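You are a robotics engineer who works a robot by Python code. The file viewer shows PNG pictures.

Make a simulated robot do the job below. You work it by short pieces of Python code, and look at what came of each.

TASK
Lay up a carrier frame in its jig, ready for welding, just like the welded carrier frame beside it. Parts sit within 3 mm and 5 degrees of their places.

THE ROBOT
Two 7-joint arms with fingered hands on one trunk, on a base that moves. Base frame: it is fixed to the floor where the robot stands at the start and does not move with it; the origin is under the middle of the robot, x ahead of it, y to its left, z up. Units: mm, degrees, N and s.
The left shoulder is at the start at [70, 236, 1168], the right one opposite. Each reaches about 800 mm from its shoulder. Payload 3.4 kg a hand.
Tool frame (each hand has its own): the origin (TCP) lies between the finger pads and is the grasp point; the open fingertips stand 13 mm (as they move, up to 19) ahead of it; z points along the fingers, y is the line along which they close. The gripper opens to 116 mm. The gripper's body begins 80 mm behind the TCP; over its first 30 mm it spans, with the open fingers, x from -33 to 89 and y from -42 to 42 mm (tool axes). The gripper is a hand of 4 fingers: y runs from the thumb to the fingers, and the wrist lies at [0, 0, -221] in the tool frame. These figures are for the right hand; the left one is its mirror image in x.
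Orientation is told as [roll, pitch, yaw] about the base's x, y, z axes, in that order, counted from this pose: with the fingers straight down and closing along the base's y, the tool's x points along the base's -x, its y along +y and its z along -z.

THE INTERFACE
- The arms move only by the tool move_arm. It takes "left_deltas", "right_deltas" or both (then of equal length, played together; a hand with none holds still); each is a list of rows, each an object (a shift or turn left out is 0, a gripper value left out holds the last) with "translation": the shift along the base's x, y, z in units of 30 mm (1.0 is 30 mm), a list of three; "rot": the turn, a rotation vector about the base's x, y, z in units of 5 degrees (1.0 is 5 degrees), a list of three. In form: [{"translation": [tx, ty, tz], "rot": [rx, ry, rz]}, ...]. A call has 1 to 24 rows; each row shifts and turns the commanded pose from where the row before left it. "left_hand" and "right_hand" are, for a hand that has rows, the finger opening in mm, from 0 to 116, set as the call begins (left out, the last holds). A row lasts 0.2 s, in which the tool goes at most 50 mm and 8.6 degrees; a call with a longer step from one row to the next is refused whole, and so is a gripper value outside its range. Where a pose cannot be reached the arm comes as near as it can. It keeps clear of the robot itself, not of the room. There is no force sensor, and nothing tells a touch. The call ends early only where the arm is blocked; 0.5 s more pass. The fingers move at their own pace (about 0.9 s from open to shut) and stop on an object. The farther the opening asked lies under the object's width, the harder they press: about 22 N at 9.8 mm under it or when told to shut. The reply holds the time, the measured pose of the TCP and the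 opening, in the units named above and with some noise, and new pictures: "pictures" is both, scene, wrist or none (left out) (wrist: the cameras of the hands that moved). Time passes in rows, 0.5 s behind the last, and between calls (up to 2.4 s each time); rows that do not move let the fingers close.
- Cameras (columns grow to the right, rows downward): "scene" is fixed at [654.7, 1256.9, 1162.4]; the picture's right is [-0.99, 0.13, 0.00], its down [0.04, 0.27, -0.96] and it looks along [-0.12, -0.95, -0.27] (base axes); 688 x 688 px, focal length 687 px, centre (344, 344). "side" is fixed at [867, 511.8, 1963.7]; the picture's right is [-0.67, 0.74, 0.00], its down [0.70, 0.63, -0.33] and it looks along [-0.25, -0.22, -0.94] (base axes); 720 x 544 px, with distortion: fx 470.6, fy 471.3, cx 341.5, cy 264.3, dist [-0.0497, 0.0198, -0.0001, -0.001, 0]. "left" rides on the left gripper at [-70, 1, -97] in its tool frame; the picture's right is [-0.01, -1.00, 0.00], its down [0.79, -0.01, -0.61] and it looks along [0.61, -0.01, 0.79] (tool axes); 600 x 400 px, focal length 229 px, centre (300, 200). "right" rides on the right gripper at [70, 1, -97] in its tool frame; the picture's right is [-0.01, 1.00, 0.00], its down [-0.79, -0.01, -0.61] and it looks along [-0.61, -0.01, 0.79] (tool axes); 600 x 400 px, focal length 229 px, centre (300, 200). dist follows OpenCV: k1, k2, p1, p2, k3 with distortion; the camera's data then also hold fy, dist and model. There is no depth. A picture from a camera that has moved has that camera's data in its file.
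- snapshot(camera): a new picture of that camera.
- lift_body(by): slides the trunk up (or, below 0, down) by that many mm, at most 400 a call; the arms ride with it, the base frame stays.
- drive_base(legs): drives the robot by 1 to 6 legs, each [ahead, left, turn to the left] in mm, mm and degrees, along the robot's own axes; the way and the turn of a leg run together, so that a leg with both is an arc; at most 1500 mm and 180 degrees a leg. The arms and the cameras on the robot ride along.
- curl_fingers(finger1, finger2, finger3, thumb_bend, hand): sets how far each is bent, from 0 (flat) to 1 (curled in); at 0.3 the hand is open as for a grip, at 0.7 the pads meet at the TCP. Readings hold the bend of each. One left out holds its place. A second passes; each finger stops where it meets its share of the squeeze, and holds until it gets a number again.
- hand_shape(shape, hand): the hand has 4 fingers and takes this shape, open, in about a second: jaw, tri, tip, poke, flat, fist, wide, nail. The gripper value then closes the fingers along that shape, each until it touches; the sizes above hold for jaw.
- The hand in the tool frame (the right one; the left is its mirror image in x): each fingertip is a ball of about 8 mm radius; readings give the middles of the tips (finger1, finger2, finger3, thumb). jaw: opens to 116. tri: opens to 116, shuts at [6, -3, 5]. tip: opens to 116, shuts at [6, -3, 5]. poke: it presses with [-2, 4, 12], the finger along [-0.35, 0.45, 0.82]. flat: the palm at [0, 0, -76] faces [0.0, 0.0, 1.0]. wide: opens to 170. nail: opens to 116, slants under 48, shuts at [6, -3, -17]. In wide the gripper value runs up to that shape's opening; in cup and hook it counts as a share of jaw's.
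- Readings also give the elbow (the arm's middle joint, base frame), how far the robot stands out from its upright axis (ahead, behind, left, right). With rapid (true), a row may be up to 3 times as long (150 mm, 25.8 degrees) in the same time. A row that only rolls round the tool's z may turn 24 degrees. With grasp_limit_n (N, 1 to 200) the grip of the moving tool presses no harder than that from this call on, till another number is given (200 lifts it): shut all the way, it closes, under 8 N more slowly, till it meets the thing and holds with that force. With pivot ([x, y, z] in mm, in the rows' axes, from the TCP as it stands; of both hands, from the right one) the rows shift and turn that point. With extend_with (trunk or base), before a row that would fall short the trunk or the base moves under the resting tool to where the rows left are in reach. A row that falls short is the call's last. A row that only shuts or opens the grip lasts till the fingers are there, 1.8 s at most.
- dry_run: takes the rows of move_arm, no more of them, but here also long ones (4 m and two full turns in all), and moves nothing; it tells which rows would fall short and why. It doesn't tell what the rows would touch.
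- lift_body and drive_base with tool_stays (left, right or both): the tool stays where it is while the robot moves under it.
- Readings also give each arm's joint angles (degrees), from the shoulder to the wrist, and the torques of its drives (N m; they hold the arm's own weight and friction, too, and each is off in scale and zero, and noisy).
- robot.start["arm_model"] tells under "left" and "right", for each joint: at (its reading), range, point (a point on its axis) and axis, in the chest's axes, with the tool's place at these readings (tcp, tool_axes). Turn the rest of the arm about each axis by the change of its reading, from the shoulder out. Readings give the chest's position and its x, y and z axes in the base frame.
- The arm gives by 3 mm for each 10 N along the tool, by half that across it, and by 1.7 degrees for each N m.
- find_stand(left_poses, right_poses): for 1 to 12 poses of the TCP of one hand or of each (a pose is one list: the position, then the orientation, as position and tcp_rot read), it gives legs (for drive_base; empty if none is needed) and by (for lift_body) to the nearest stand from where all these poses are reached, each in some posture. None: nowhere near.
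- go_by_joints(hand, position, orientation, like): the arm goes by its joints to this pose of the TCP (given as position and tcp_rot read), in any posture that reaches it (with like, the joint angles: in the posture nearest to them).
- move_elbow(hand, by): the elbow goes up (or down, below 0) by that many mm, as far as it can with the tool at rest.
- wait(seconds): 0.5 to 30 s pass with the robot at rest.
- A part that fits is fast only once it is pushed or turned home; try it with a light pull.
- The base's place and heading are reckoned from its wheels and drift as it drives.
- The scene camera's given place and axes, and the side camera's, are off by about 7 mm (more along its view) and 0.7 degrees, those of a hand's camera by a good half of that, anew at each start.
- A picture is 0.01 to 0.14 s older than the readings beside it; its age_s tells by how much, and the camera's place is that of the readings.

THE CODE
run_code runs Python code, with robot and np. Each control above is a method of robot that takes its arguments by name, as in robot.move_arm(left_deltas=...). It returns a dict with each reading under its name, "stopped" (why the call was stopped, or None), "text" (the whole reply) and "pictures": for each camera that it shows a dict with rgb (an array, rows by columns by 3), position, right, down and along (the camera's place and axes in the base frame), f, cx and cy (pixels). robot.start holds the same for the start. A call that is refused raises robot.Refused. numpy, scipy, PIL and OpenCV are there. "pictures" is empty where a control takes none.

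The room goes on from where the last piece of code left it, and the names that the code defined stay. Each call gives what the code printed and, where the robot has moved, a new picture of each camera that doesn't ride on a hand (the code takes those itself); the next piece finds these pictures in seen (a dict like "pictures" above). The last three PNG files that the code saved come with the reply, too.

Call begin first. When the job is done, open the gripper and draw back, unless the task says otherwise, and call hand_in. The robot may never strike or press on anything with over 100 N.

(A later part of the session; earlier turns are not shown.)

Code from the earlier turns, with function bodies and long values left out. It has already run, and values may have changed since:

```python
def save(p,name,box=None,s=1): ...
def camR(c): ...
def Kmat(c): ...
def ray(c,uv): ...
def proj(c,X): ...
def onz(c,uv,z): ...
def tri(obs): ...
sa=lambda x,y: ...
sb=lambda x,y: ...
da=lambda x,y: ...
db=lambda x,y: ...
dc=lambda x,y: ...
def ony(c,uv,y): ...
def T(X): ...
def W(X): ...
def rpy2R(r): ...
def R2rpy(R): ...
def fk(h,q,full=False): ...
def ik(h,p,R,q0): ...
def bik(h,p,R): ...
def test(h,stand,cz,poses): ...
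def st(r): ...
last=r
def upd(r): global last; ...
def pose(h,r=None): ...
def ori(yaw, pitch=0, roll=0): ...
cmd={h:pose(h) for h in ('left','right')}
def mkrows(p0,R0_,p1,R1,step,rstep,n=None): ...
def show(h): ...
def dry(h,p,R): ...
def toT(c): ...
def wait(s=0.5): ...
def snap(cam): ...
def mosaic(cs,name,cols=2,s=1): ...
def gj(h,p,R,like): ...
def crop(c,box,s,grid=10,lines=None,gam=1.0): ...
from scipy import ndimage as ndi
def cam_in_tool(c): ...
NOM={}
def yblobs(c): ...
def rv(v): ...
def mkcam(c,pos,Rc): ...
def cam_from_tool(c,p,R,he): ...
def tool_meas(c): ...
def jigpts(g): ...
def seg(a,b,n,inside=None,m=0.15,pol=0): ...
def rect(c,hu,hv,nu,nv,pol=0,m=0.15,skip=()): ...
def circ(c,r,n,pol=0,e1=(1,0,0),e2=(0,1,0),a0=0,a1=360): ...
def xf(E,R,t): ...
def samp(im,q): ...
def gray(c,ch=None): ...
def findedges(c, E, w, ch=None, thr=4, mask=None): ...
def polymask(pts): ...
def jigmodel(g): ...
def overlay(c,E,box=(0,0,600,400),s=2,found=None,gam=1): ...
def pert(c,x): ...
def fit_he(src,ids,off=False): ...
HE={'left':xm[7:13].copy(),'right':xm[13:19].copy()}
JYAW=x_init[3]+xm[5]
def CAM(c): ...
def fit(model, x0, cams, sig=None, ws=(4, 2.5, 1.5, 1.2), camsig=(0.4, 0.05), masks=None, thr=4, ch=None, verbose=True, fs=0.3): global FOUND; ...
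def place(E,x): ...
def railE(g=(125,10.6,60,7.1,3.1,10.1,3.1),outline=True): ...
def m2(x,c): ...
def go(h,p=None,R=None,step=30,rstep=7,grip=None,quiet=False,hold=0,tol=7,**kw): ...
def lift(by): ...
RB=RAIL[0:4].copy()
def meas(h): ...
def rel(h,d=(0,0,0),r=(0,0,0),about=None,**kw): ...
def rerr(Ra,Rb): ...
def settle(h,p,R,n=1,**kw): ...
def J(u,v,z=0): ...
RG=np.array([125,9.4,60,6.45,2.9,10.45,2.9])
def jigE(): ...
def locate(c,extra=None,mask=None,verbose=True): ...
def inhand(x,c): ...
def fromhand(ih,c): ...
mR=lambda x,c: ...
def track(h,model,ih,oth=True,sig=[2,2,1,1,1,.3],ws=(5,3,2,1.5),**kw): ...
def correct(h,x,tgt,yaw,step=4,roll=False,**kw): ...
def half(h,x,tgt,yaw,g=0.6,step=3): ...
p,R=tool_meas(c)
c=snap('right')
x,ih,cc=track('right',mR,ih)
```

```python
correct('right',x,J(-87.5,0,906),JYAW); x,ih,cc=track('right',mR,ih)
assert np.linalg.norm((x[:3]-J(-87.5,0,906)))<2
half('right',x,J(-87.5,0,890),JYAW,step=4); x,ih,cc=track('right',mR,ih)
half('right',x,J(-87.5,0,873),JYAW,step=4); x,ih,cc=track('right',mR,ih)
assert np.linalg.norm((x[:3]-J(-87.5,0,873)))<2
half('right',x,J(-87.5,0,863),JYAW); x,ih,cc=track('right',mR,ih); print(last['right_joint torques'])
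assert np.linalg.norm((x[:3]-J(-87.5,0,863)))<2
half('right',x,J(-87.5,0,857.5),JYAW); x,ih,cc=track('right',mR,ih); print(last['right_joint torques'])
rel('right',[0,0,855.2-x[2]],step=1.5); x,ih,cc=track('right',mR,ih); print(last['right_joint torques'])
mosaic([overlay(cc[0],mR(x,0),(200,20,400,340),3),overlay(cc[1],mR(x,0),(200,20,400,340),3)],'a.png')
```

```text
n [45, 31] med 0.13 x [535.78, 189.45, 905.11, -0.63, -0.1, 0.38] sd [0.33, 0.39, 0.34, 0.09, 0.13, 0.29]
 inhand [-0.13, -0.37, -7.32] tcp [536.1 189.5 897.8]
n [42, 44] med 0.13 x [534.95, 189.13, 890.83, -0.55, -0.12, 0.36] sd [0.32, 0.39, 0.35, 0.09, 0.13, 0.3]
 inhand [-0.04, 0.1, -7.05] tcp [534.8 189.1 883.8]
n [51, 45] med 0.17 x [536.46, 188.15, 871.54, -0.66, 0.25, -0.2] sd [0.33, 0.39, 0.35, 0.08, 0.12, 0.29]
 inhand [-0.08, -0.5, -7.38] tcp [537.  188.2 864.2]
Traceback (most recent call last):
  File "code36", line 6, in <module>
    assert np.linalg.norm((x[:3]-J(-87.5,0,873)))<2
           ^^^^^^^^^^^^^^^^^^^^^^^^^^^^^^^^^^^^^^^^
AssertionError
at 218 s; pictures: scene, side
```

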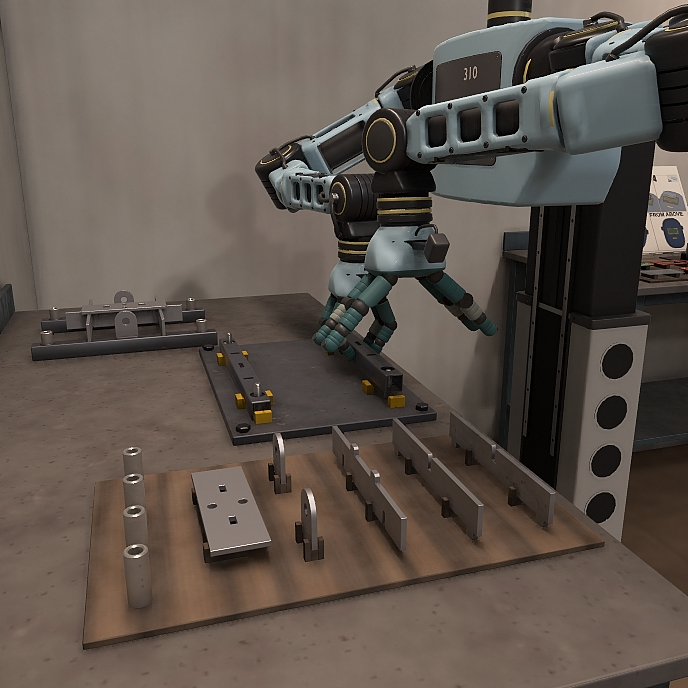

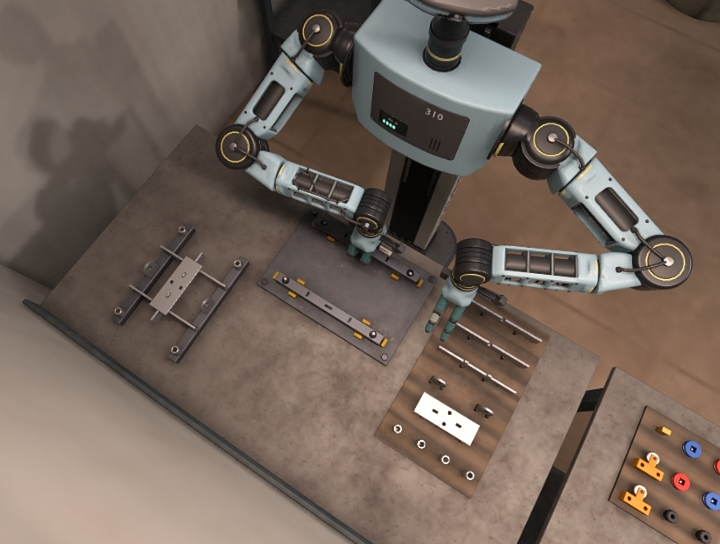

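```python
for d in [(-0.7,1.8,2.5),(0,0,0),(0.5,0,0),(0,0.5,0),(-0.5,0,0),(0,-0.5,0),(0,0,-1),(0,0,-1)]:
    x0=x.copy(); rel('right',d,quiet=True); x,ih,cc=track('right',mR,ih,verbose=False); print(d,'moved',np.round(x-x0,2).tolist(),'at',np.round(x[:3]-J(-87.5,0),2).tolist())
```

```text
inhand [0.04, -0.16, -7.01] tcp [535.5 191.4 867.7]
(-0.7, 1.8, 2.5) moved [-1.14, 3.33, 3.17, 0.02, -0.08, -0.01] at [-0.41, 1.47, 874.7]
 inhand [0.05, -0.13, -6.93] tcp [535.5 191.4 868.1]
(0, 0, 0) moved [0.03, -0.03, 0.3, -0.0, -0.02, -0.0] at [-0.38, 1.44, 875.01]
 inhand [0.04, -0.15, -6.92] tcp [535.5 191.3 868.1]
(0.5, 0, 0) moved [0.02, -0.03, -0.01, -0.0, 0.01, -0.0] at [-0.36, 1.42, 875.0]
 inhand [-0.13, -0.09, -7.29] tcp [535.1 191.4 867.3]
(0, 0.5, 0) moved [-0.43, -0.1, -0.42, -0.01, 0.05, 0.04] at [-0.79, 1.32, 874.58]
 inhand [-0.15, -0.08, -7.36] tcp [535.1 191.5 867.3]
(-0.5, 0, 0) moved [0.01, 0.03, 0.07, -0.01, -0.01, -0.01] at [-0.78, 1.35, 874.65]
 inhand [-0.17, -0.02, -7.38] tcp [534.8 191.7 867.6]
(0, -0.5, 0) moved [-0.21, 0.18, 0.37, 0.01, 0.01, -0.01] at [-0.99, 1.53, 875.02]
 inhand [-0.15, -0.03, -7.42] tcp [534.8 191.7 867.6]
(0, 0, -1) moved [0.01, 0.07, -0.02, -0.0, 0.02, -0.02] at [-0.98, 1.6, 875.0]
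 inhand [-0.11, 0.06, -7.33] tcp [534.4 192.4 865.7]
(0, 0, -1) moved [-0.36, 0.72, -1.95, -0.03, -0.06, -0.01] at [-1.34, 2.33, 873.06]
at 221 s; pictures: scene, side
```

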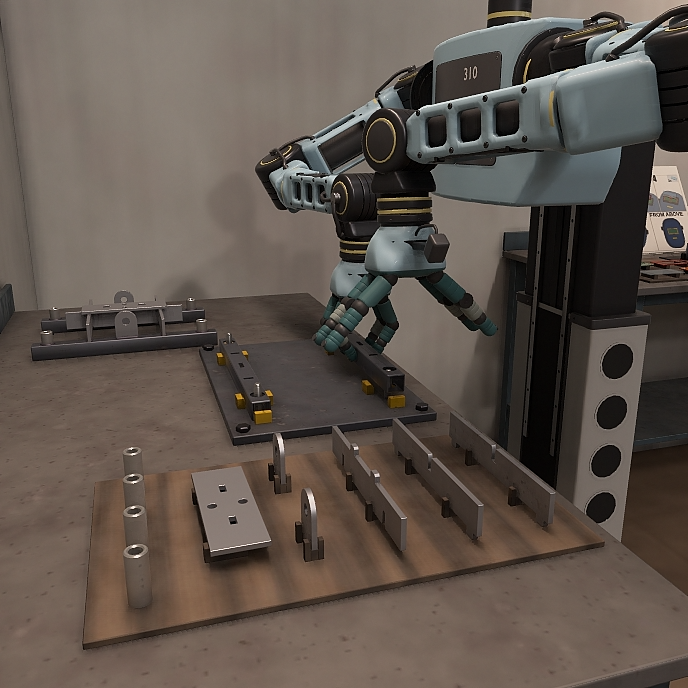

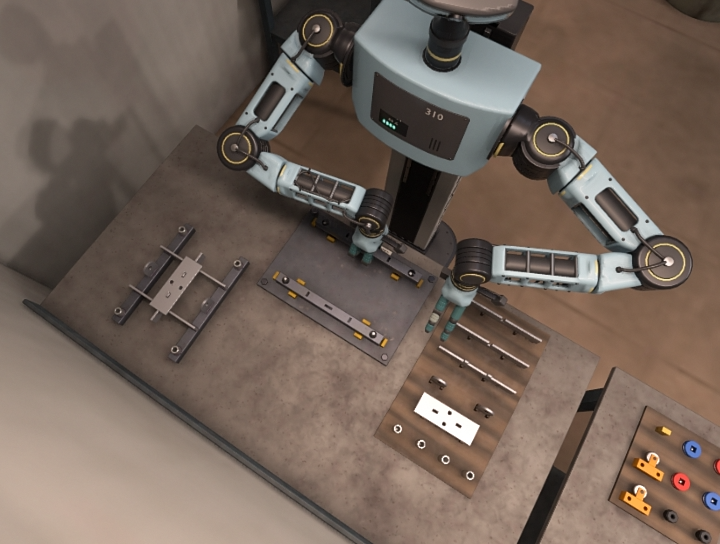

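```python
rel('right',[0.9,-1.6,-2.5],quiet=True); x,ih,cc=track('right',mR,ih,verbose=False); print(np.round(x[:3]-J(-87.5,0),2).tolist(),x[3:])
half('right',x,J(-87.5,0,863),JYAW,g=0.5); x,ih,cc=track('right',mR,ih,verbose=False); print(np.round(x[:3]-J(-87.5,0),2).tolist(),x[3:],last['right_joint torques'])
assert np.linalg.norm((x[:3]-J(-87.5,0,863)))<2.5
half('right',x,J(-87.5,0,857.5),JYAW,g=0.5); x,ih,cc=track('right',mR,ih,verbose=False); print(np.round(x[:3]-J(-87.5,0),2).tolist(),x[3:],last['right_joint torques'])
rel('right',[0,0,-2.5],step=1.5); x,ih,cc=track('right',mR,ih,verbose=False); print(np.round(x[:3]-J(-87.5,0),2).tolist(),x[3:],last['right_joint torques'])
mosaic([overlay(cc[0],mR(x,0),(200,20,400,340),3),overlay(cc[1],mR(x,0),(200,20,400,340),3)],'a.png')
```

```text
inhand [-0.04, -0.11, -7.05] tcp [535.8 191.2 863.9]
[-0.06, 1.2, 870.96] [-0.7  0.1 -0.2]
 inhand [0.17, -0.24, -7.33] tcp [536.2 189.7 855.8]
[0.17, -0.1, 863.17] [-0.6 -0.9 -0.2] [9.7, -0.64, 5.19, 3.46, 0.18, -0.66, 0.02]
 inhand [0.05, -0.15, -7.38] tcp [536.4 189.3 848.8]
[0.57, -0.61, 856.15] [-0.5 -0.2  0.2] [9.12, 0.29, 4.92, 3.33, -0.07, -0.72, -0.06]
right p [537.  188.7 848.8] rpy [ -0.3  -0.2 -90.9] err [3.3 0.2 1.8] [-0.3  0.3  0.2] grip 24.8 q [60, 18, -97, 116, 58, -88, 100] stop None
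 inhand [0.05, -0.23, -7.39] tcp [536.8 189.4 848.6]
[0.87, -0.56, 855.95] [-0.5 -0.   0.2] [8.5, -1.26, 4.85, 3.22, 0.15, -0.23, -0.01]
at 224 s; pictures: scene, side, a.png
```

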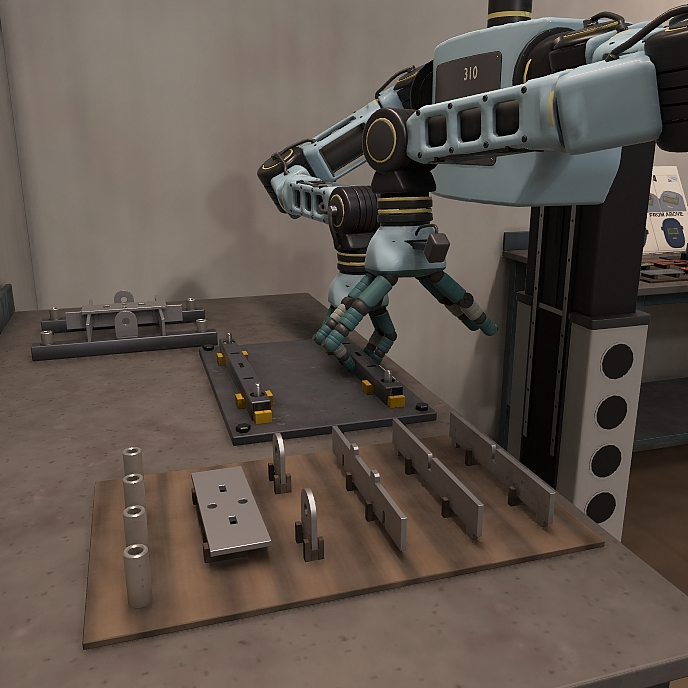

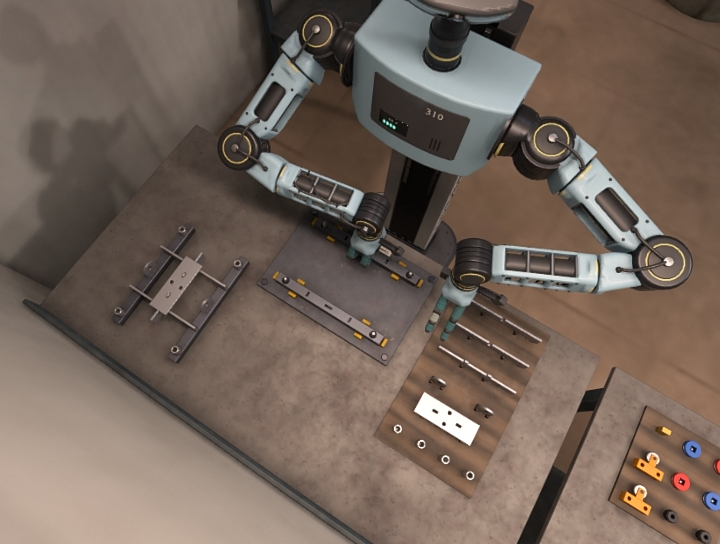

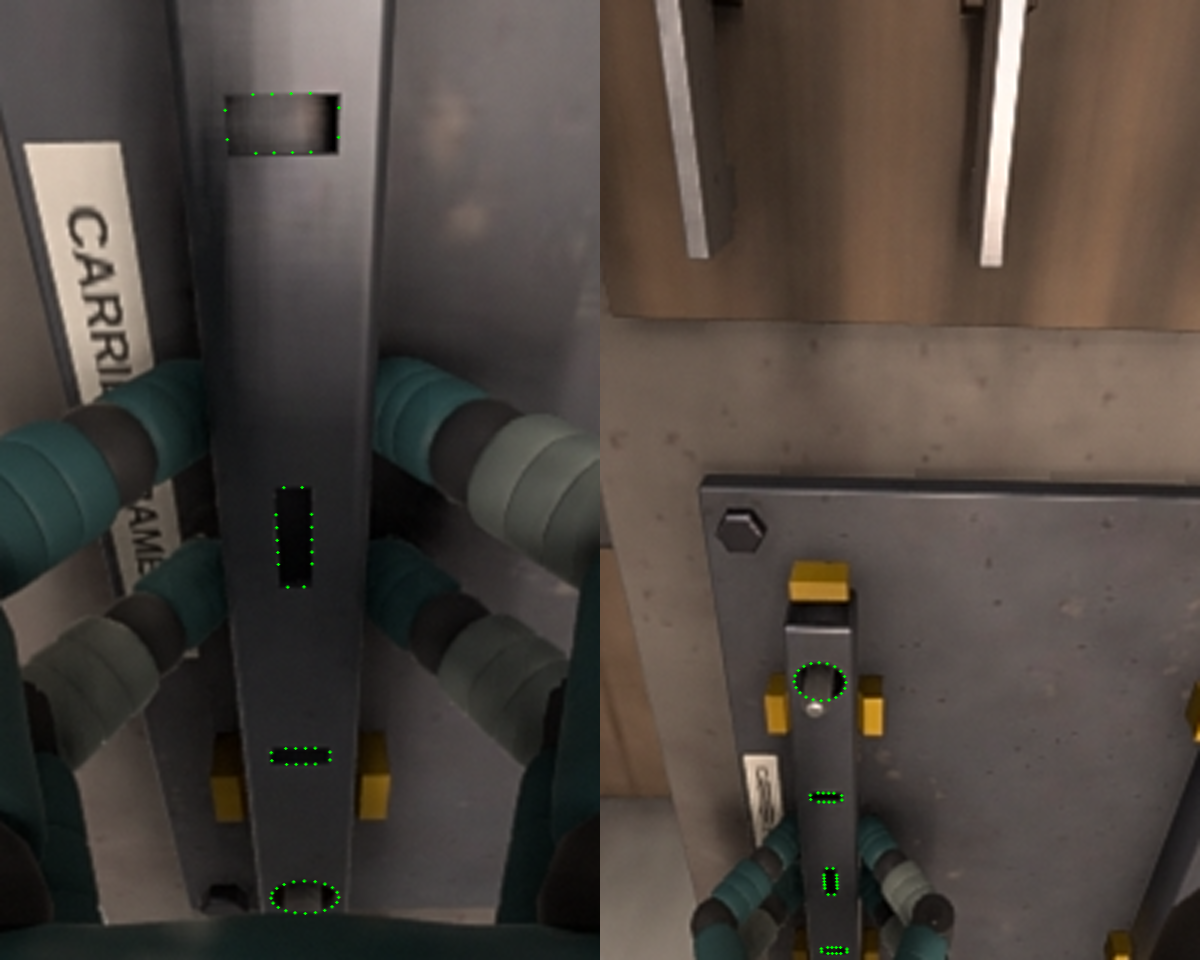

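```python
go('right',grip=30,hold=1,quiet=True); go('right',grip=50,hold=2,quiet=True)
rel('right',[0,0,80],step=15)
upd(robot.hand_shape(shape='wide',hand='right'))
go('right',[640,-60,960],ori(-90))
go('left',[623,300,945],ori(90,10)); wait()
cl=locate(snap('left'))
def m2(x,c):
    E=railE(RG); return np.vstack([place(E,[*x[0:4],0,0]),place(E,[*x[4:8],0,0])])
x,cc=fit(m2,[*J(-87.5,0,856),JYAW,*J(87.5,0,856),JYAW],[cl],sig=[1,1,.2,.3]*2,camsig=(.1,.02)); print(J(-87.5,0),J(87.5,0),JYAW)
save(overlay(cc[0],m2(x,0)),'a.png')
```

```text
right p [535.3 188.7 927.7] rpy [ -0.3   0.  -90.9] err [1.6 0.2 0.7] [-0.1  0.3  0.2] grip 49.4 q [66, 18, -89, 123, 68, -96, 104] stop None
right p [643.2 -57.4 958.4] rpy [ -0.2   0.  -90.2] err [ 3.2  2.6 -1.6] [ 0.   0.2 -0.2] grip 170.1 q [70, 68, -80, 125, 79, -88, 57] stop None
left p [623.1 303.1 946.3] rpy [ 0.2 10.1 90.1] err [0.1 3.1 1.3] [-0.1  0.2  0.1] grip 170.1 q [70, 54, -84, 127, -102, 79, 72] stop None
locate n 89 shift [0.13, -0.01, 0.13]
n [146] med 0.13 x [536.2, 189.63, 855.91, -0.57, 711.19, 187.71, 855.96, -0.64] sd [0.2, 0.21, 0.17, 0.08, 0.21, 0.21, 0.17, 0.08]
[535.7 190.    0. ] [710.7 188.2   0. ] -0.6107276238147099
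at 234 s; pictures: scene, side, a.png
```

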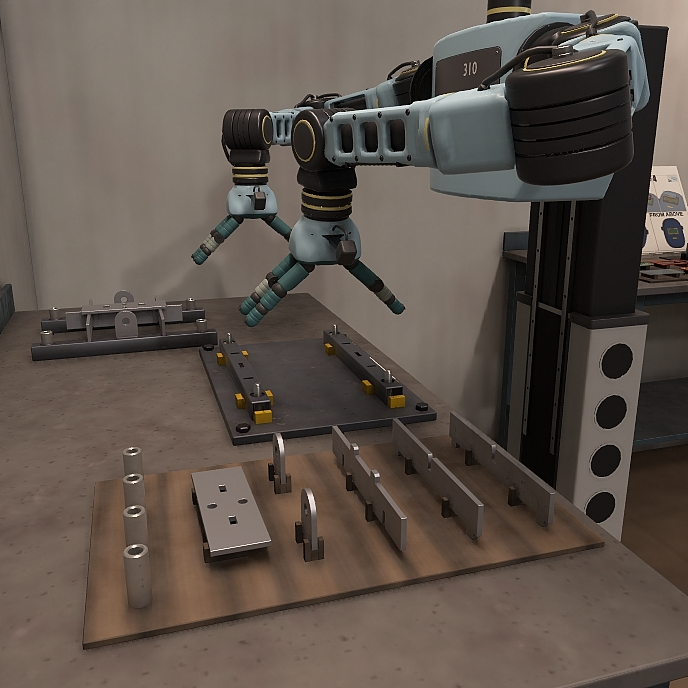

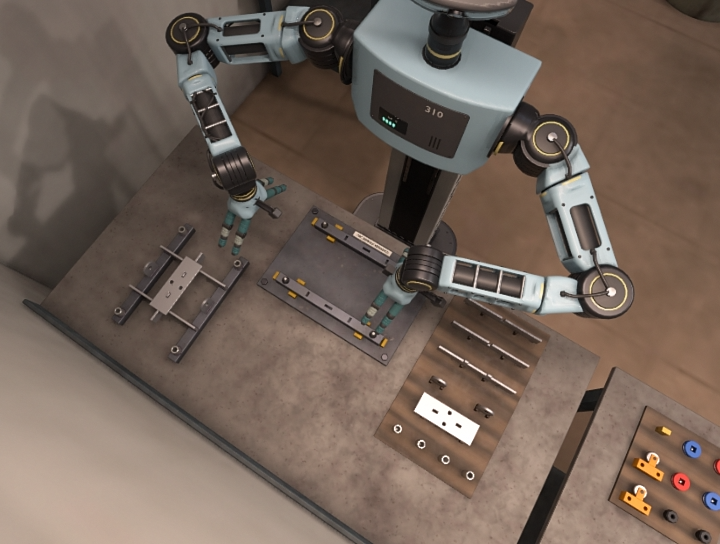

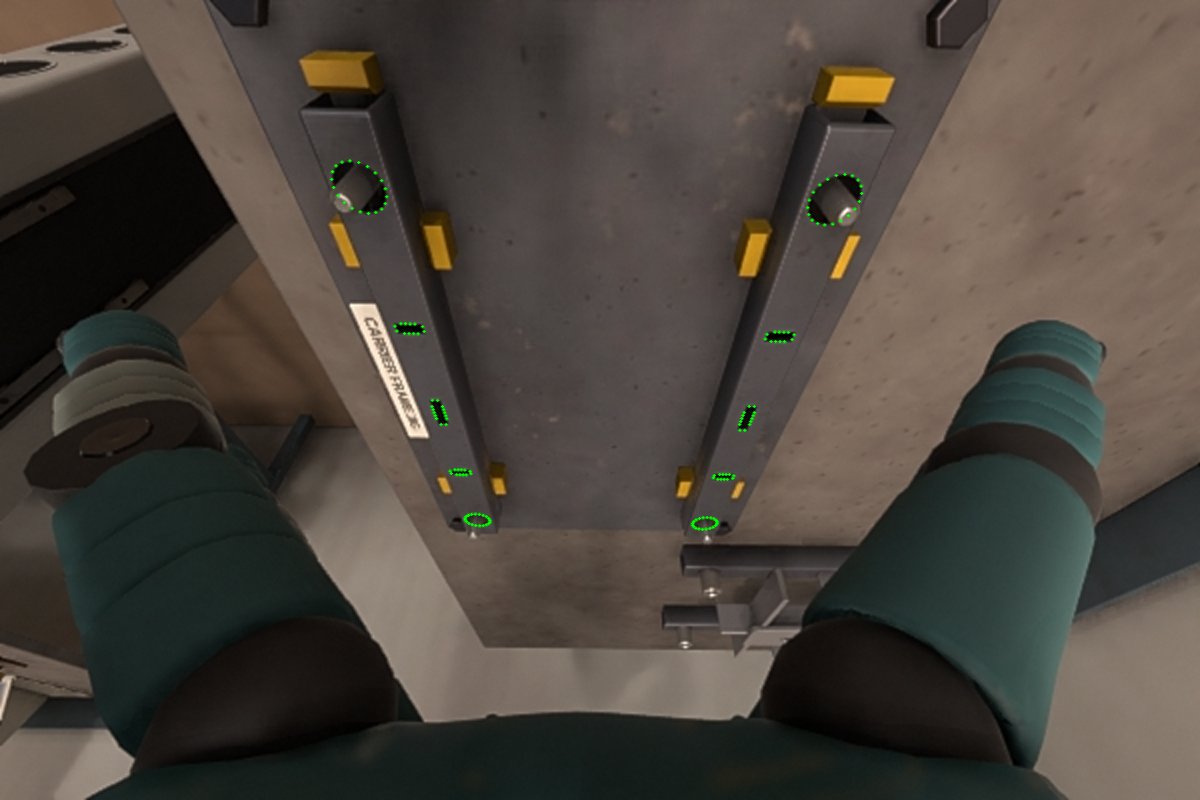

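```python
RN,RF=x[:4].copy(),x[4:].copy()
def railsE(): return m2(np.r_[RN,RF],0)
def tool_from_cam(cc):
    t,Rc=NOM[cc['cam']]; he=HE[cc['cam']]; R=camR(cc).T@(rv(he[3:])@Rc); return cc['position']-R@(t+he[:3]),R
def vis(h):
    c=snap(h); E=np.vstack([jigE(),railsE()])
    x,cs_=fit(lambda x,c:E,[0],[CAM(c)],sig=[1],ws=(2.5,1.5,1.2),ch=0,thr=8,verbose=False,camsig=(0.6,0.06))
    return tool_from_cam(cs_[0]),tool_meas(c)
def probe(moves,**kw):
    for d in moves:
        rel('left',d,quiet=True,**kw); (p,R),(pm,Rm)=vis('left')
        print(d,'true-cmd',np.round(p-cmd['left'][0],2).tolist(),np.round(rerr(R,cmd['left'][1]),2).tolist(),' meas-true',np.round(pm-p,2).tolist())
probe([(0,0,0),(0,0,10),(0,0,-10),(0,0,10),(0,0,-10),(0,0,10),(0,0,-10),(0,0,0),(0,0,0)],step=5)
probe([(0,0,-1)]*6+[(0.5,0,0)]*6+[(0,0.5,0)]*6)
```

```text
(0, 0, 0) true-cmd [0.13, 2.68, 1.33] [-0.07, 0.24, 0.08]  meas-true [-0.2, -0.07, -0.21]
(0, 0, 10) true-cmd [-0.14, 1.66, 0.83] [-0.08, 0.22, 0.06]  meas-true [-0.29, 0.09, -0.59]
(0, 0, -10) true-cmd [0.12, 1.85, 1.28] [-0.01, 0.25, 0.08]  meas-true [0.16, -0.16, -0.35]
(0, 0, 10) true-cmd [0.06, 1.88, 0.52] [-0.09, 0.23, 0.08]  meas-true [-0.14, 0.5, 0.23]
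(0, 0, -10) true-cmd [-0.02, 0.99, 0.86] [-0.05, 0.26, 0.08]  meas-true [0.05, -0.57, 0.62]
(0, 0, 10) true-cmd [0.07, 1.19, 0.56] [-0.06, 0.24, 0.06]  meas-true [0.33, -0.06, 0.45]
(0, 0, -10) true-cmd [-0.14, 2.49, 1.1] [-0.06, 0.22, 0.1]  meas-true [0.1, -0.34, -0.16]
(0, 0, 0) true-cmd [-0.36, 2.43, 0.95] [-0.06, 0.22, 0.09]  meas-true [0.2, -0.36, -0.1]
(0, 0, 0) true-cmd [-0.38, 2.41, 0.95] [-0.07, 0.23, 0.1]  meas-true [0.22, -0.36, -0.1]
(0, 0, -1) true-cmd [-0.61, 1.62, 0.67] [-0.07, 0.25, 0.07]  meas-true [-0.57, -0.6, -0.34]
(0, 0, -1) true-cmd [-0.65, 1.43, 1.43] [-0.07, 0.24, 0.08]  meas-true [-0.58, -0.51, -0.29]
(0, 0, -1) true-cmd [-0.65, 1.55, 0.65] [-0.09, 0.24, 0.1]  meas-true [-0.44, -0.13, -0.61]
(0, 0, -1) true-cmd [-1.51, 1.84, 1.04] [-0.07, 0.23, 0.09]  meas-true [0.39, -0.65, -0.07]
(0, 0, -1) true-cmd [-0.27, 1.63, 1.25] [-0.09, 0.26, 0.07]  meas-true [-0.13, 0.78, -0.97]
(0, 0, -1) true-cmd [-0.1, 2.43, 0.65] [-0.11, 0.28, 0.07]  meas-true [0.13, -0.05, -0.71]
(0.5, 0, 0) true-cmd [0.1, 1.39, 1.03] [-0.06, 0.25, 0.07]  meas-true [0.25, -0.55, 0.14]
(0.5, 0, 0) true-cmd [-0.62, 1.76, 0.48] [-0.09, 0.25, 0.07]  meas-true [0.17, -0.57, 0.2]
(0.5, 0, 0) true-cmd [-0.41, 1.5, 0.93] [-0.06, 0.25, 0.08]  meas-true [0.26, -0.55, 0.2]
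(0.5, 0, 0) true-cmd [-0.67, 1.42, 1.04] [-0.07, 0.23, 0.08]  meas-true [0.07, -0.4, -0.73]
(0.5, 0, 0) true-cmd [-0.17, 1.23, 0.27] [-0.1, 0.28, 0.05]  meas-true [0.96, -0.23, -0.17]
(0.5, 0, 0) true-cmd [-0.48, 1.17, 0.16] [-0.09, 0.28, 0.05]  meas-true [0.93, -0.2, -0.16]
(0, 0.5, 0) true-cmd [-0.25, 1.5, 0.61] [-0.1, 0.26, 0.07]  meas-true [0.16, -0.06, -0.47]
(0, 0.5, 0) true-cmd [-0.2, 1.17, 0.78] [-0.09, 0.26, 0.07]  meas-true [0.14, -0.13, -0.49]
(0, 0.5, 0) true-cmd [0.11, 1.46, 0.47] [-0.08, 0.25, 0.06]  meas-true [0.09, -0.68, -0.02]
(0, 0.5, 0) true-cmd [-0.36, 2.31, 0.03] [-0.08, 0.25, 0.09]  meas-true [-0.31, -0.14, -0.19]
(0, 0.5, 0) true-cmd [-0.48, 1.92, -0.06] [-0.08, 0.26, 0.08]  meas-true [-0.23, -0.13, -0.11]
(0, 0.5, 0) true-cmd [-0.48, 1.39, -0.03] [-0.07, 0.26, 0.08]  meas-true [-0.25, -0.2, -0.15]
at 249 s; pictures: scene, side
```

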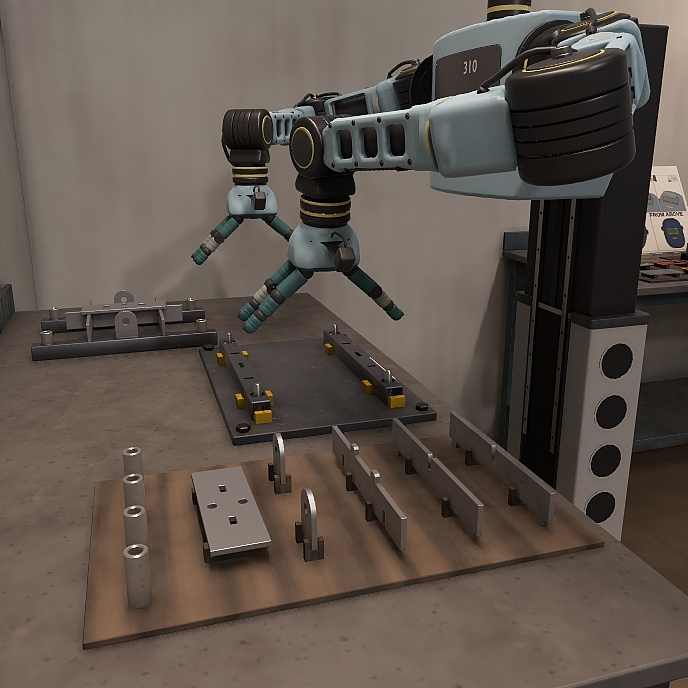

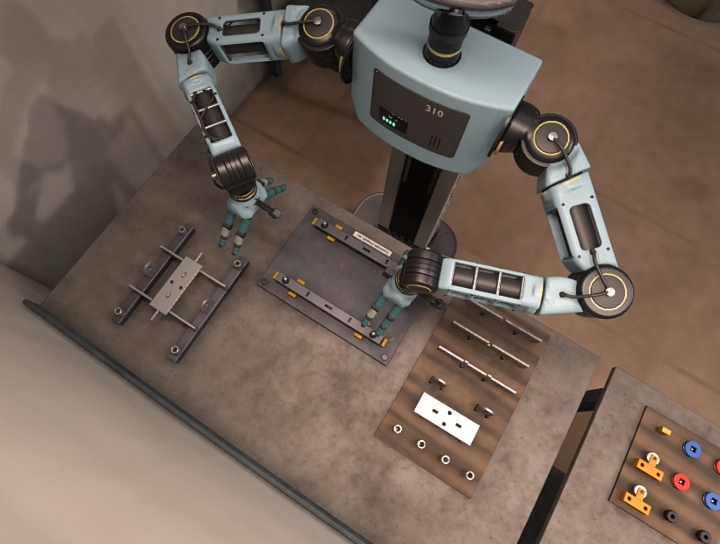

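```python
C={i:CAM(i) for i in list(range(0,6))+list(range(31,37))}
def onu(c,uv,u):
    o,d=ray(c,uv); return o+d*(u-o[0])/d[0]
print('sleeves',[onz(C[33],uv,866).round(1).tolist() for uv in [(415.5,49.5),(385,141.5),(366.5,196),(354.5,232.5)]])
print(tri([(C[33],(415.5,49.5)),(C[32],((1472-780)/1.3,113/1.3))]),tri([(C[33],(385,141.5)),(C[32],((1400-780)/1.3,210/1.3)),(C[34],(306/1.3,13/1.3))]))
print('deck',[tri([(C[33],a),(C[34],b)]) for a,b in [((243,74.5),(282/1.3,200/1.3)),((313.5,75),(268/1.3,126/1.3)),((307,207),(495/1.3,129/1.3)),((265,206.5),(481/1.3,201/1.3))]])
print('spine top',tri([(C[36],(132,78)),(C[35],(168,168.7))]),tri([(C[36],(431,86)),(C[35],(403,174))]))
print('c2 top',tri([(C[36],(166.5,170)),(C[35],(190,228))]),tri([(C[36],(400.5,175.3)),(C[35],(383,232.3))]))
print('c1 top',tri([(C[36],(189,229.5)),(C[35],(205.5,270))]),tri([(C[36],(381,233.5)),(C[35],(368.5,272.5))]))
print('ref sleeves',tri([(C[0],(408,102)),(C[2],(162,135.5))]),tri([(C[0],(363,282)),(C[1],(373.5,238.5)),(C[2],(444.5,133))]))
print('ref deck holes',tri([(C[0],(315,229)),(C[1],(318,152.7)),(C[2],(303.5,211))]))
print('ref cross end',tri([(C[0],(407.5,176.5)),(C[1],(441,66)),(C[2],(226.5,127))]))
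```

```text
sleeves [[868.3, 646.8, 866.0], [867.9, 585.5, 866.0], [867.1, 524.5, 866.0], [866.8, 463.0, 866.0]]
(array([866.6, 647.8, 870. ]), [0.0, 0.0]) (array([866.3, 587.7, 868.7]), [0.8, 1.6, 2.6])
deck [(array([761.3, 625.4, 845.8]), [0.1, 0.1]), (array([811.1, 624.9, 843.5]), [0.2, 0.2]), (array([811.3, 481.3, 843.3]), [0.2, 0.2]), (array([761.4, 480.1, 842.3]), [0.1, 0.2])]
spine top (array([659.8, 658.8, 863.1]), [0.2, 0.2]) (array([658.1, 459. , 864. ]), [0.3, 0.3])
c2 top (array([589.3, 660. , 862.2]), [0.0, 0.0]) (array([588.5, 460. , 864.7]), [0.1, 0.1])
c1 top (array([519. , 660.2, 862.9]), [0.0, 0.0]) (array([515.5, 459.6, 862.2]), [0.5, 0.4])
ref sleeves (array([737.7, -60.3, 860. ]), [0.6, 0.6]) (array([989. , -59.9, 860.9]), [0.6, 0.2, 1.1])
ref deck holes (array([ 863.8, -134.7,  877.6]), [0.5, 0.4, 0.5])
ref cross end (array([801. , -48.6, 873.1]), [0.9, 0.2, 0.9])
at 249 s; pictures: none, as the robot has not moved
```

```python
cmd['left']=(cmd['left'][0]+[-0.3,1.6,0.7],cmd['left'][1])
go('left',[700,450,990],ori(120,10))
print(dry('left',[860,500,930],ori(180,20)))
go('left',[800,500,960],ori(180,20))
go('left',[850,500,915],ori(180,20)); wait(); c1=snap('left')
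print(dry('left',[870,640,915],ori(195,20)))
go('left',[850,610,915],ori(195,20)); wait(); c2=snap('left')
save(c1,'a.png',s=2);save(c2,'b.png',s=2);print(c1['id'],c2['id'])
```

```text
left p [700.4 449.8 989.5] rpy [  0.2   9.8 120.2] err [ 0.4 -0.2 -0.5] [0.1 0.3 0.2] grip 170.1 q [73, 72, -76, 116, -92, 81, 73] stop None
every row is in reach
left fingertips at the last pose, as now bent (base frame): [[757.0, 541.0, 937.0], [793.0, 547.0, 949.0], [761.0, 732.0, 949.0], [726.0, 726.0, 936.0]]
left p [799.1 501.7 962. ] rpy [   0.3   20.  -179.7] err [-0.9  1.7  2. ] [-0.3 -0.   0.2] grip 170.1 q [72, 66, -79, 103, -111, 70, 129] stop None
left p [851.1 499.  917.2] rpy [   0.2   20.  -179.7] err [ 1.1 -1.   2.2] [-0.2 -0.   0.2] grip 170.1 q [69, 55, -80, 85, -112, 65, 124] stop None
every row is in reach
left fingertips at the last pose, as now bent (base frame): [[768.0, 682.0, 922.0], [801.0, 697.0, 934.0], [722.0, 868.0, 934.0], [690.0, 853.0, 921.0]]
left p [850.1 609.3 914. ] rpy [   0.2   19.9 -165.2] err [ 0.1 -0.7 -1. ] [-0.2  0.  -0.3] grip 170.1 q [68, 61, -77, 76, -110, 64, 124] stop None
129 130
at 257 s; pictures: scene, side, a.png, b.png
```

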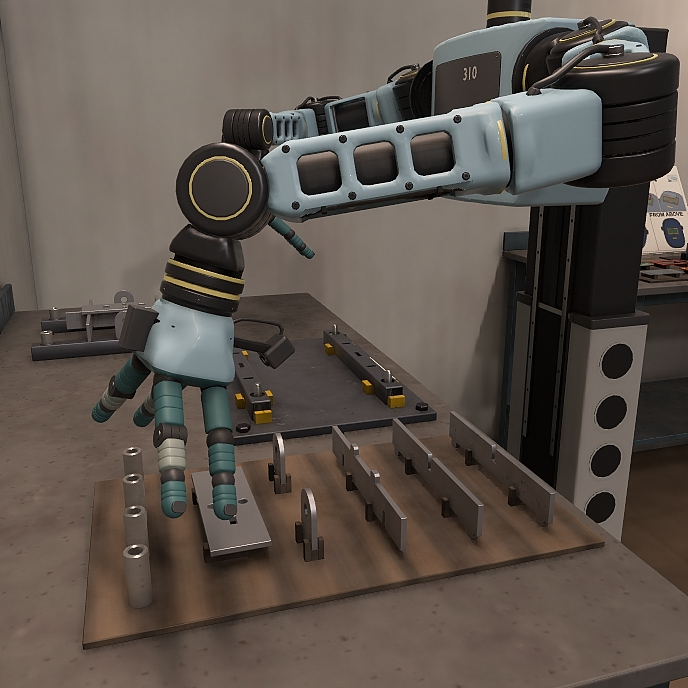

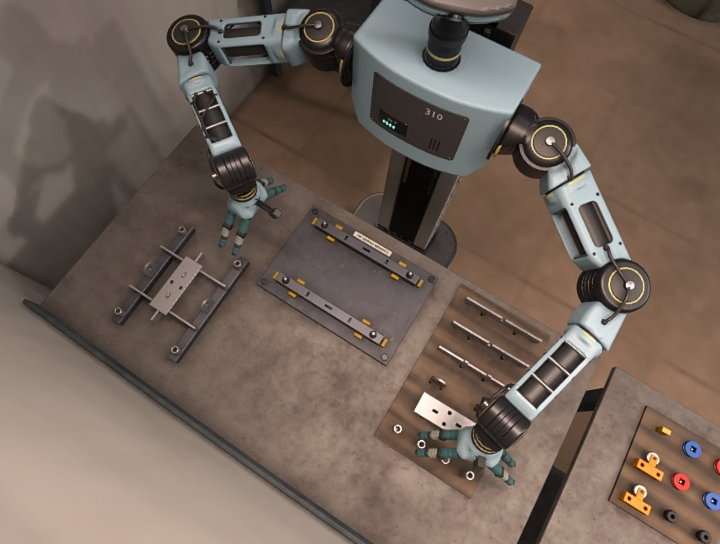

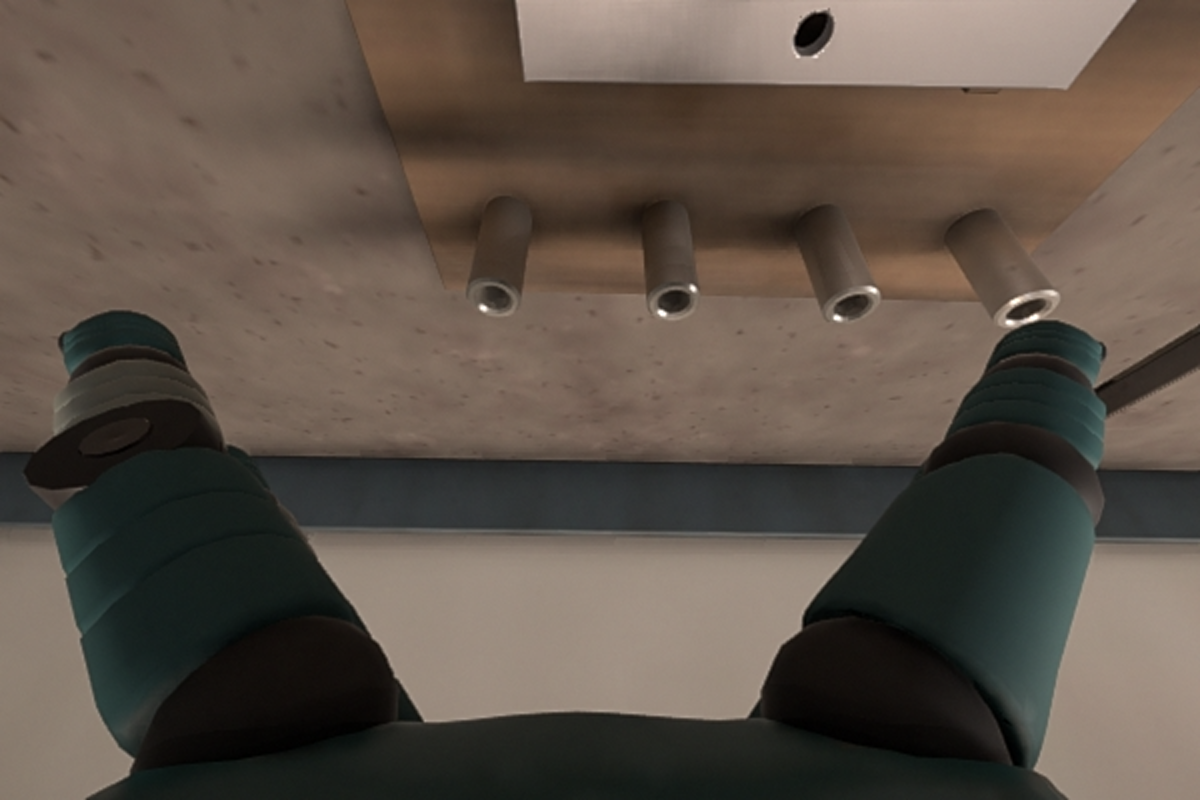

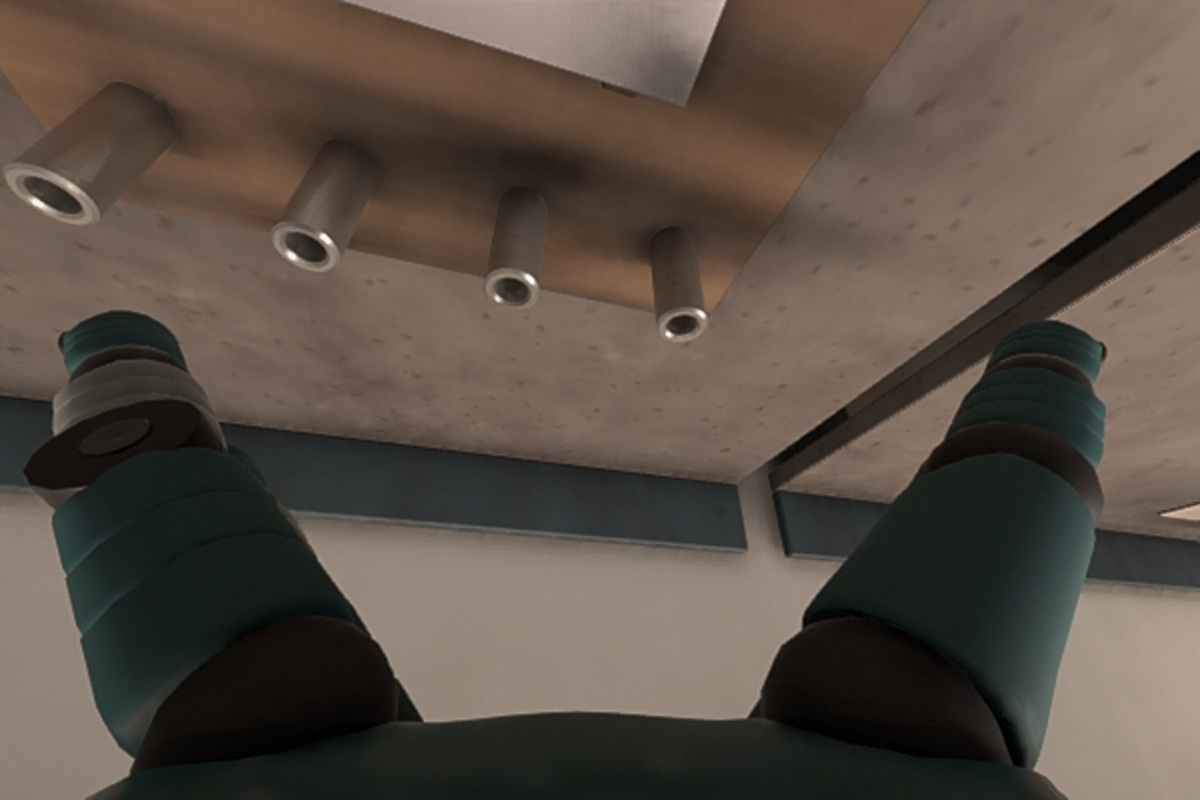

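```python
GC={}
def gray(c,ch=None):
    k=(c['id'],ch)
    if k not in GC:
        if len(GC)>200: GC.clear()
        im=c['rgb'].astype(np.float32)
        if ch is None or ch=='mix': g=ndi.gaussian_filter(im.mean(2),0.6)
        elif ch=='chr': g=ndi.gaussian_filter(250*(im[...,0]-im[...,2])/(im[...,0]+im[...,2]+20),0.7)
        else: g=ndi.gaussian_filter(im[...,ch],0.6)
        GC[k]=g
    return GC[k]
def findedges(c,E,w,ch=None,thr=4,mask=None):
    q=proj(c,E[:,:3]); t=proj(c,E[:,:3]+0.3*E[:,3:6])-q; t/=np.linalg.norm(t,axis=1)[:,None]+1e-9
    n=np.c_[-t[:,1],t[:,0]]; ins=proj(c,E[:,:3]+0.3*E[:,6:9])-q
    sg=np.where((n*ins).sum(1)<0,-1,1); n*=sg[:,None]
    s=np.arange(-w-1,w+1.01,0.25); g=gray(c,ch); sc=s[2:-2]
    def der(g):
        pr=sum(samp(g,q[:,None]+n[:,None]*s[None,:,None]+t[:,None]*k) for k in(-.7,0,.7))/3
        return ndi.gaussian_filter1d(pr[:,4:]-pr[:,:-4],1.2,axis=1)
    d=der(g); pol=E[:,9][:,None]
    a_=np.hypot(d,der(gray(c,'chr'))) if ch=='mix' else np.abs(d)
    d=np.where(pol==0,a_,d*pol)
    j=d.argmax(1); ar=np.arange(len(E)); jj=np.clip(j,1,len(sc)-2)
    a,b,cc=d[ar,jj-1],d[ar,jj],d[ar,jj+1]; off=sc[jj]+0.25*np.clip(0.5*(a-cc)/(a-2*b+cc-1e-9),-1,1)
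    H,Wd=g.shape; dep=(E[:,:3]-c['position'])@camR(c)[2]
    ok=(j>0)&(j<len(sc)-1)&(b>thr)&(q[:,0]>w+2)&(q[:,0]<Wd-w-2)&(q[:,1]>w+2)&(q[:,1]<H-w-2)&(dep>10)
    if mask is not None: ok&=samp(mask.astype(np.float32),q)<0.01
    return ok,q+n*off[:,None],n,b
def pose6(x): return rv([0,0,x[3]])@rv([x[4],x[5],0]),np.array(x[:3],float)
def sleeveE(x,c,L=45,r=9,ri=5.7,bottom=True,zmin=None,ch_=1.0,top=True):
    # origin at the top centre
    R,t=pose6(x); o=R.T@(c['position']-t); a=np.degrees(np.arctan2(o[1],o[0])); dd=np.hypot(o[0],o[1]); b=np.degrees(np.arccos(min(1,r/dd)))
    E=[]; Lz=L if zmin is None else zmin
    for s in(-1,1):
        d=np.array([np.cos(np.radians(a+s*b)),np.sin(np.radians(a+s*b)),0]); E.append(seg(d*r+[0,0,-1],d*r+[0,0,-Lz+1],10,-d,0.05))
    if top:
        E.append(circ([0,0,-ch_],r,10,0,a0=a+b+15,a1=a+360-b))
        E.append(circ([0,0,-ch_*.5],ri,14,-1))
    if bottom and zmin is None: E.append(circ([0,0,-L+ch_],r,8,0,a0=a-b+15,a1=a+b))
    return xf(np.vstack(E),R,t)
SL0=[[866,467],[866,527],[866.3,587.5],[866.6,647.8]]
def m4(x,c): return np.vstack([sleeveE([x[2*i],x[2*i+1],x[8],0,0,0],c,x[9],x[10],x[11]) for i in range(4)])
cams=[CAM(129),CAM(130),CAM(32),CAM(33)]
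x,cc=fit(m4,np.r_[np.ravel(SL0),869,45,9,5.7],cams,sig=[3]*8+[3,3,.5,1],ch='mix',ws=(3,2,1.5,1.2))
SL=x
mosaic([overlay(cc[0],m4(x,cc[0]),(220,80,550,180),4),overlay(cc[1],m4(x,cc[1]),(0,30,380,180),3.5)],'a.png',cols=1)
```

```text
n [168, 176, 184, 174] med 0.14 x [865.71, 466.5, 866.32, 526.6, 866.92, 586.75, 867.58, 646.79, 869.57, 44.55, 8.95, 5.32] sd [0.35, 0.43, 0.34, 0.3, 0.33, 0.23, 0.33, 0.23, 0.38, 0.15, 0.03, 0.04]
at 257 s; pictures: a.png
```

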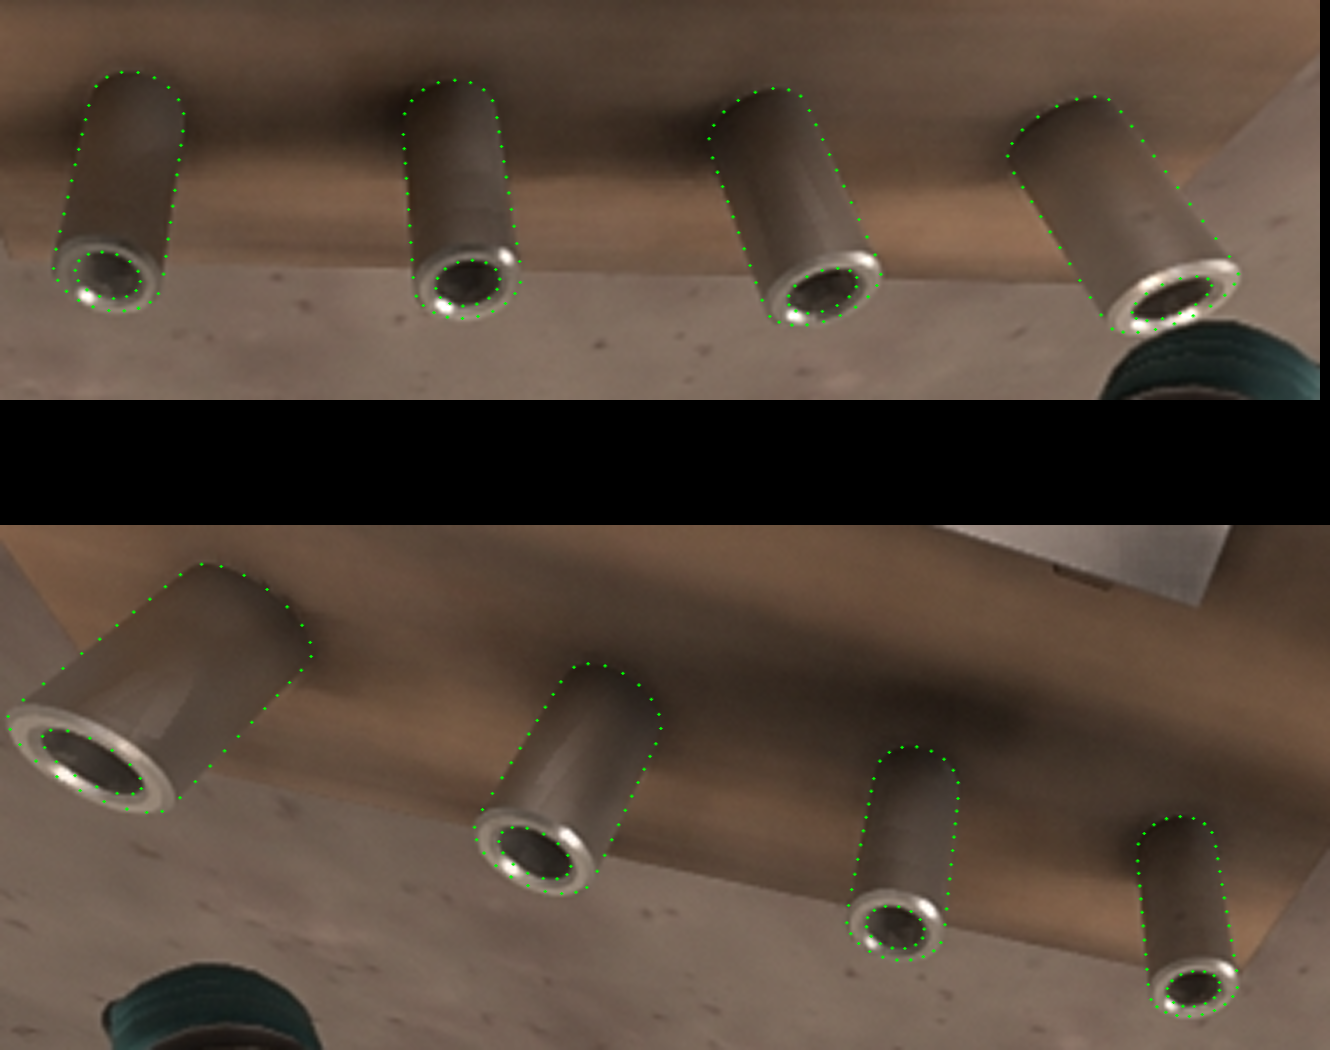

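```python
PIN=np.array([-19,0,4.5])
def tcp_for(pinch,R): return np.array(pinch,float)-R@PIN
rel('left',[0,-40,40])
upd(robot.hand_shape(shape='jaw',hand='left'))
Rs=ori(180,20)
go('left',tcp_for([SL[0],SL[1],900],Rs),Rs,grip=34); wait(1)
mS=lambda x,c:sleeveE(x,c,45,9,5.35)
c=snap('left'); x,cc=fit(mS,[SL[0],SL[1],869.6,0,0,0],[CAM(c)],sig=[2,2,.2,0,0,0],ch='mix',ws=(3,2,1.5))
p,R=tool_meas(c); print(p+R@PIN,last['left_fingertips'])
save(overlay(cc[0],mS(x,cc[0])),'a.png')
```

```text
left p [850.6 569.8 952.6] rpy [  -0.1   20.  -165.3] err [ 0.6 -0.2 -2.4] [ 0.1  0.  -0.3] grip 170.1 q [72, 60, -78, 84, -111, 70, 131] stop None
left p [883.3 465.6 911.4] rpy [   0.    19.8 -179.9] err [ 1.3 -0.9  0.7] [-0.   0.2  0.1] grip 37.5 q [70, 45, -80, 76, -114, 66, 123] stop None
n [36] med 0.19 x [866.05, 466.35, 869.54, 0.0, 0.0, 0.0] sd [0.49, 0.42, 0.19, 0.0, 0.0, 0.0]
[867.3 464.8 900.2] [[-19.3, 24.8, 4.7], [18.0, 25.2, 5.1], [18.5, -25.4, 5.2], [-18.8, -24.8, 5.9]]
at 262 s; pictures: scene, side, a.png
```

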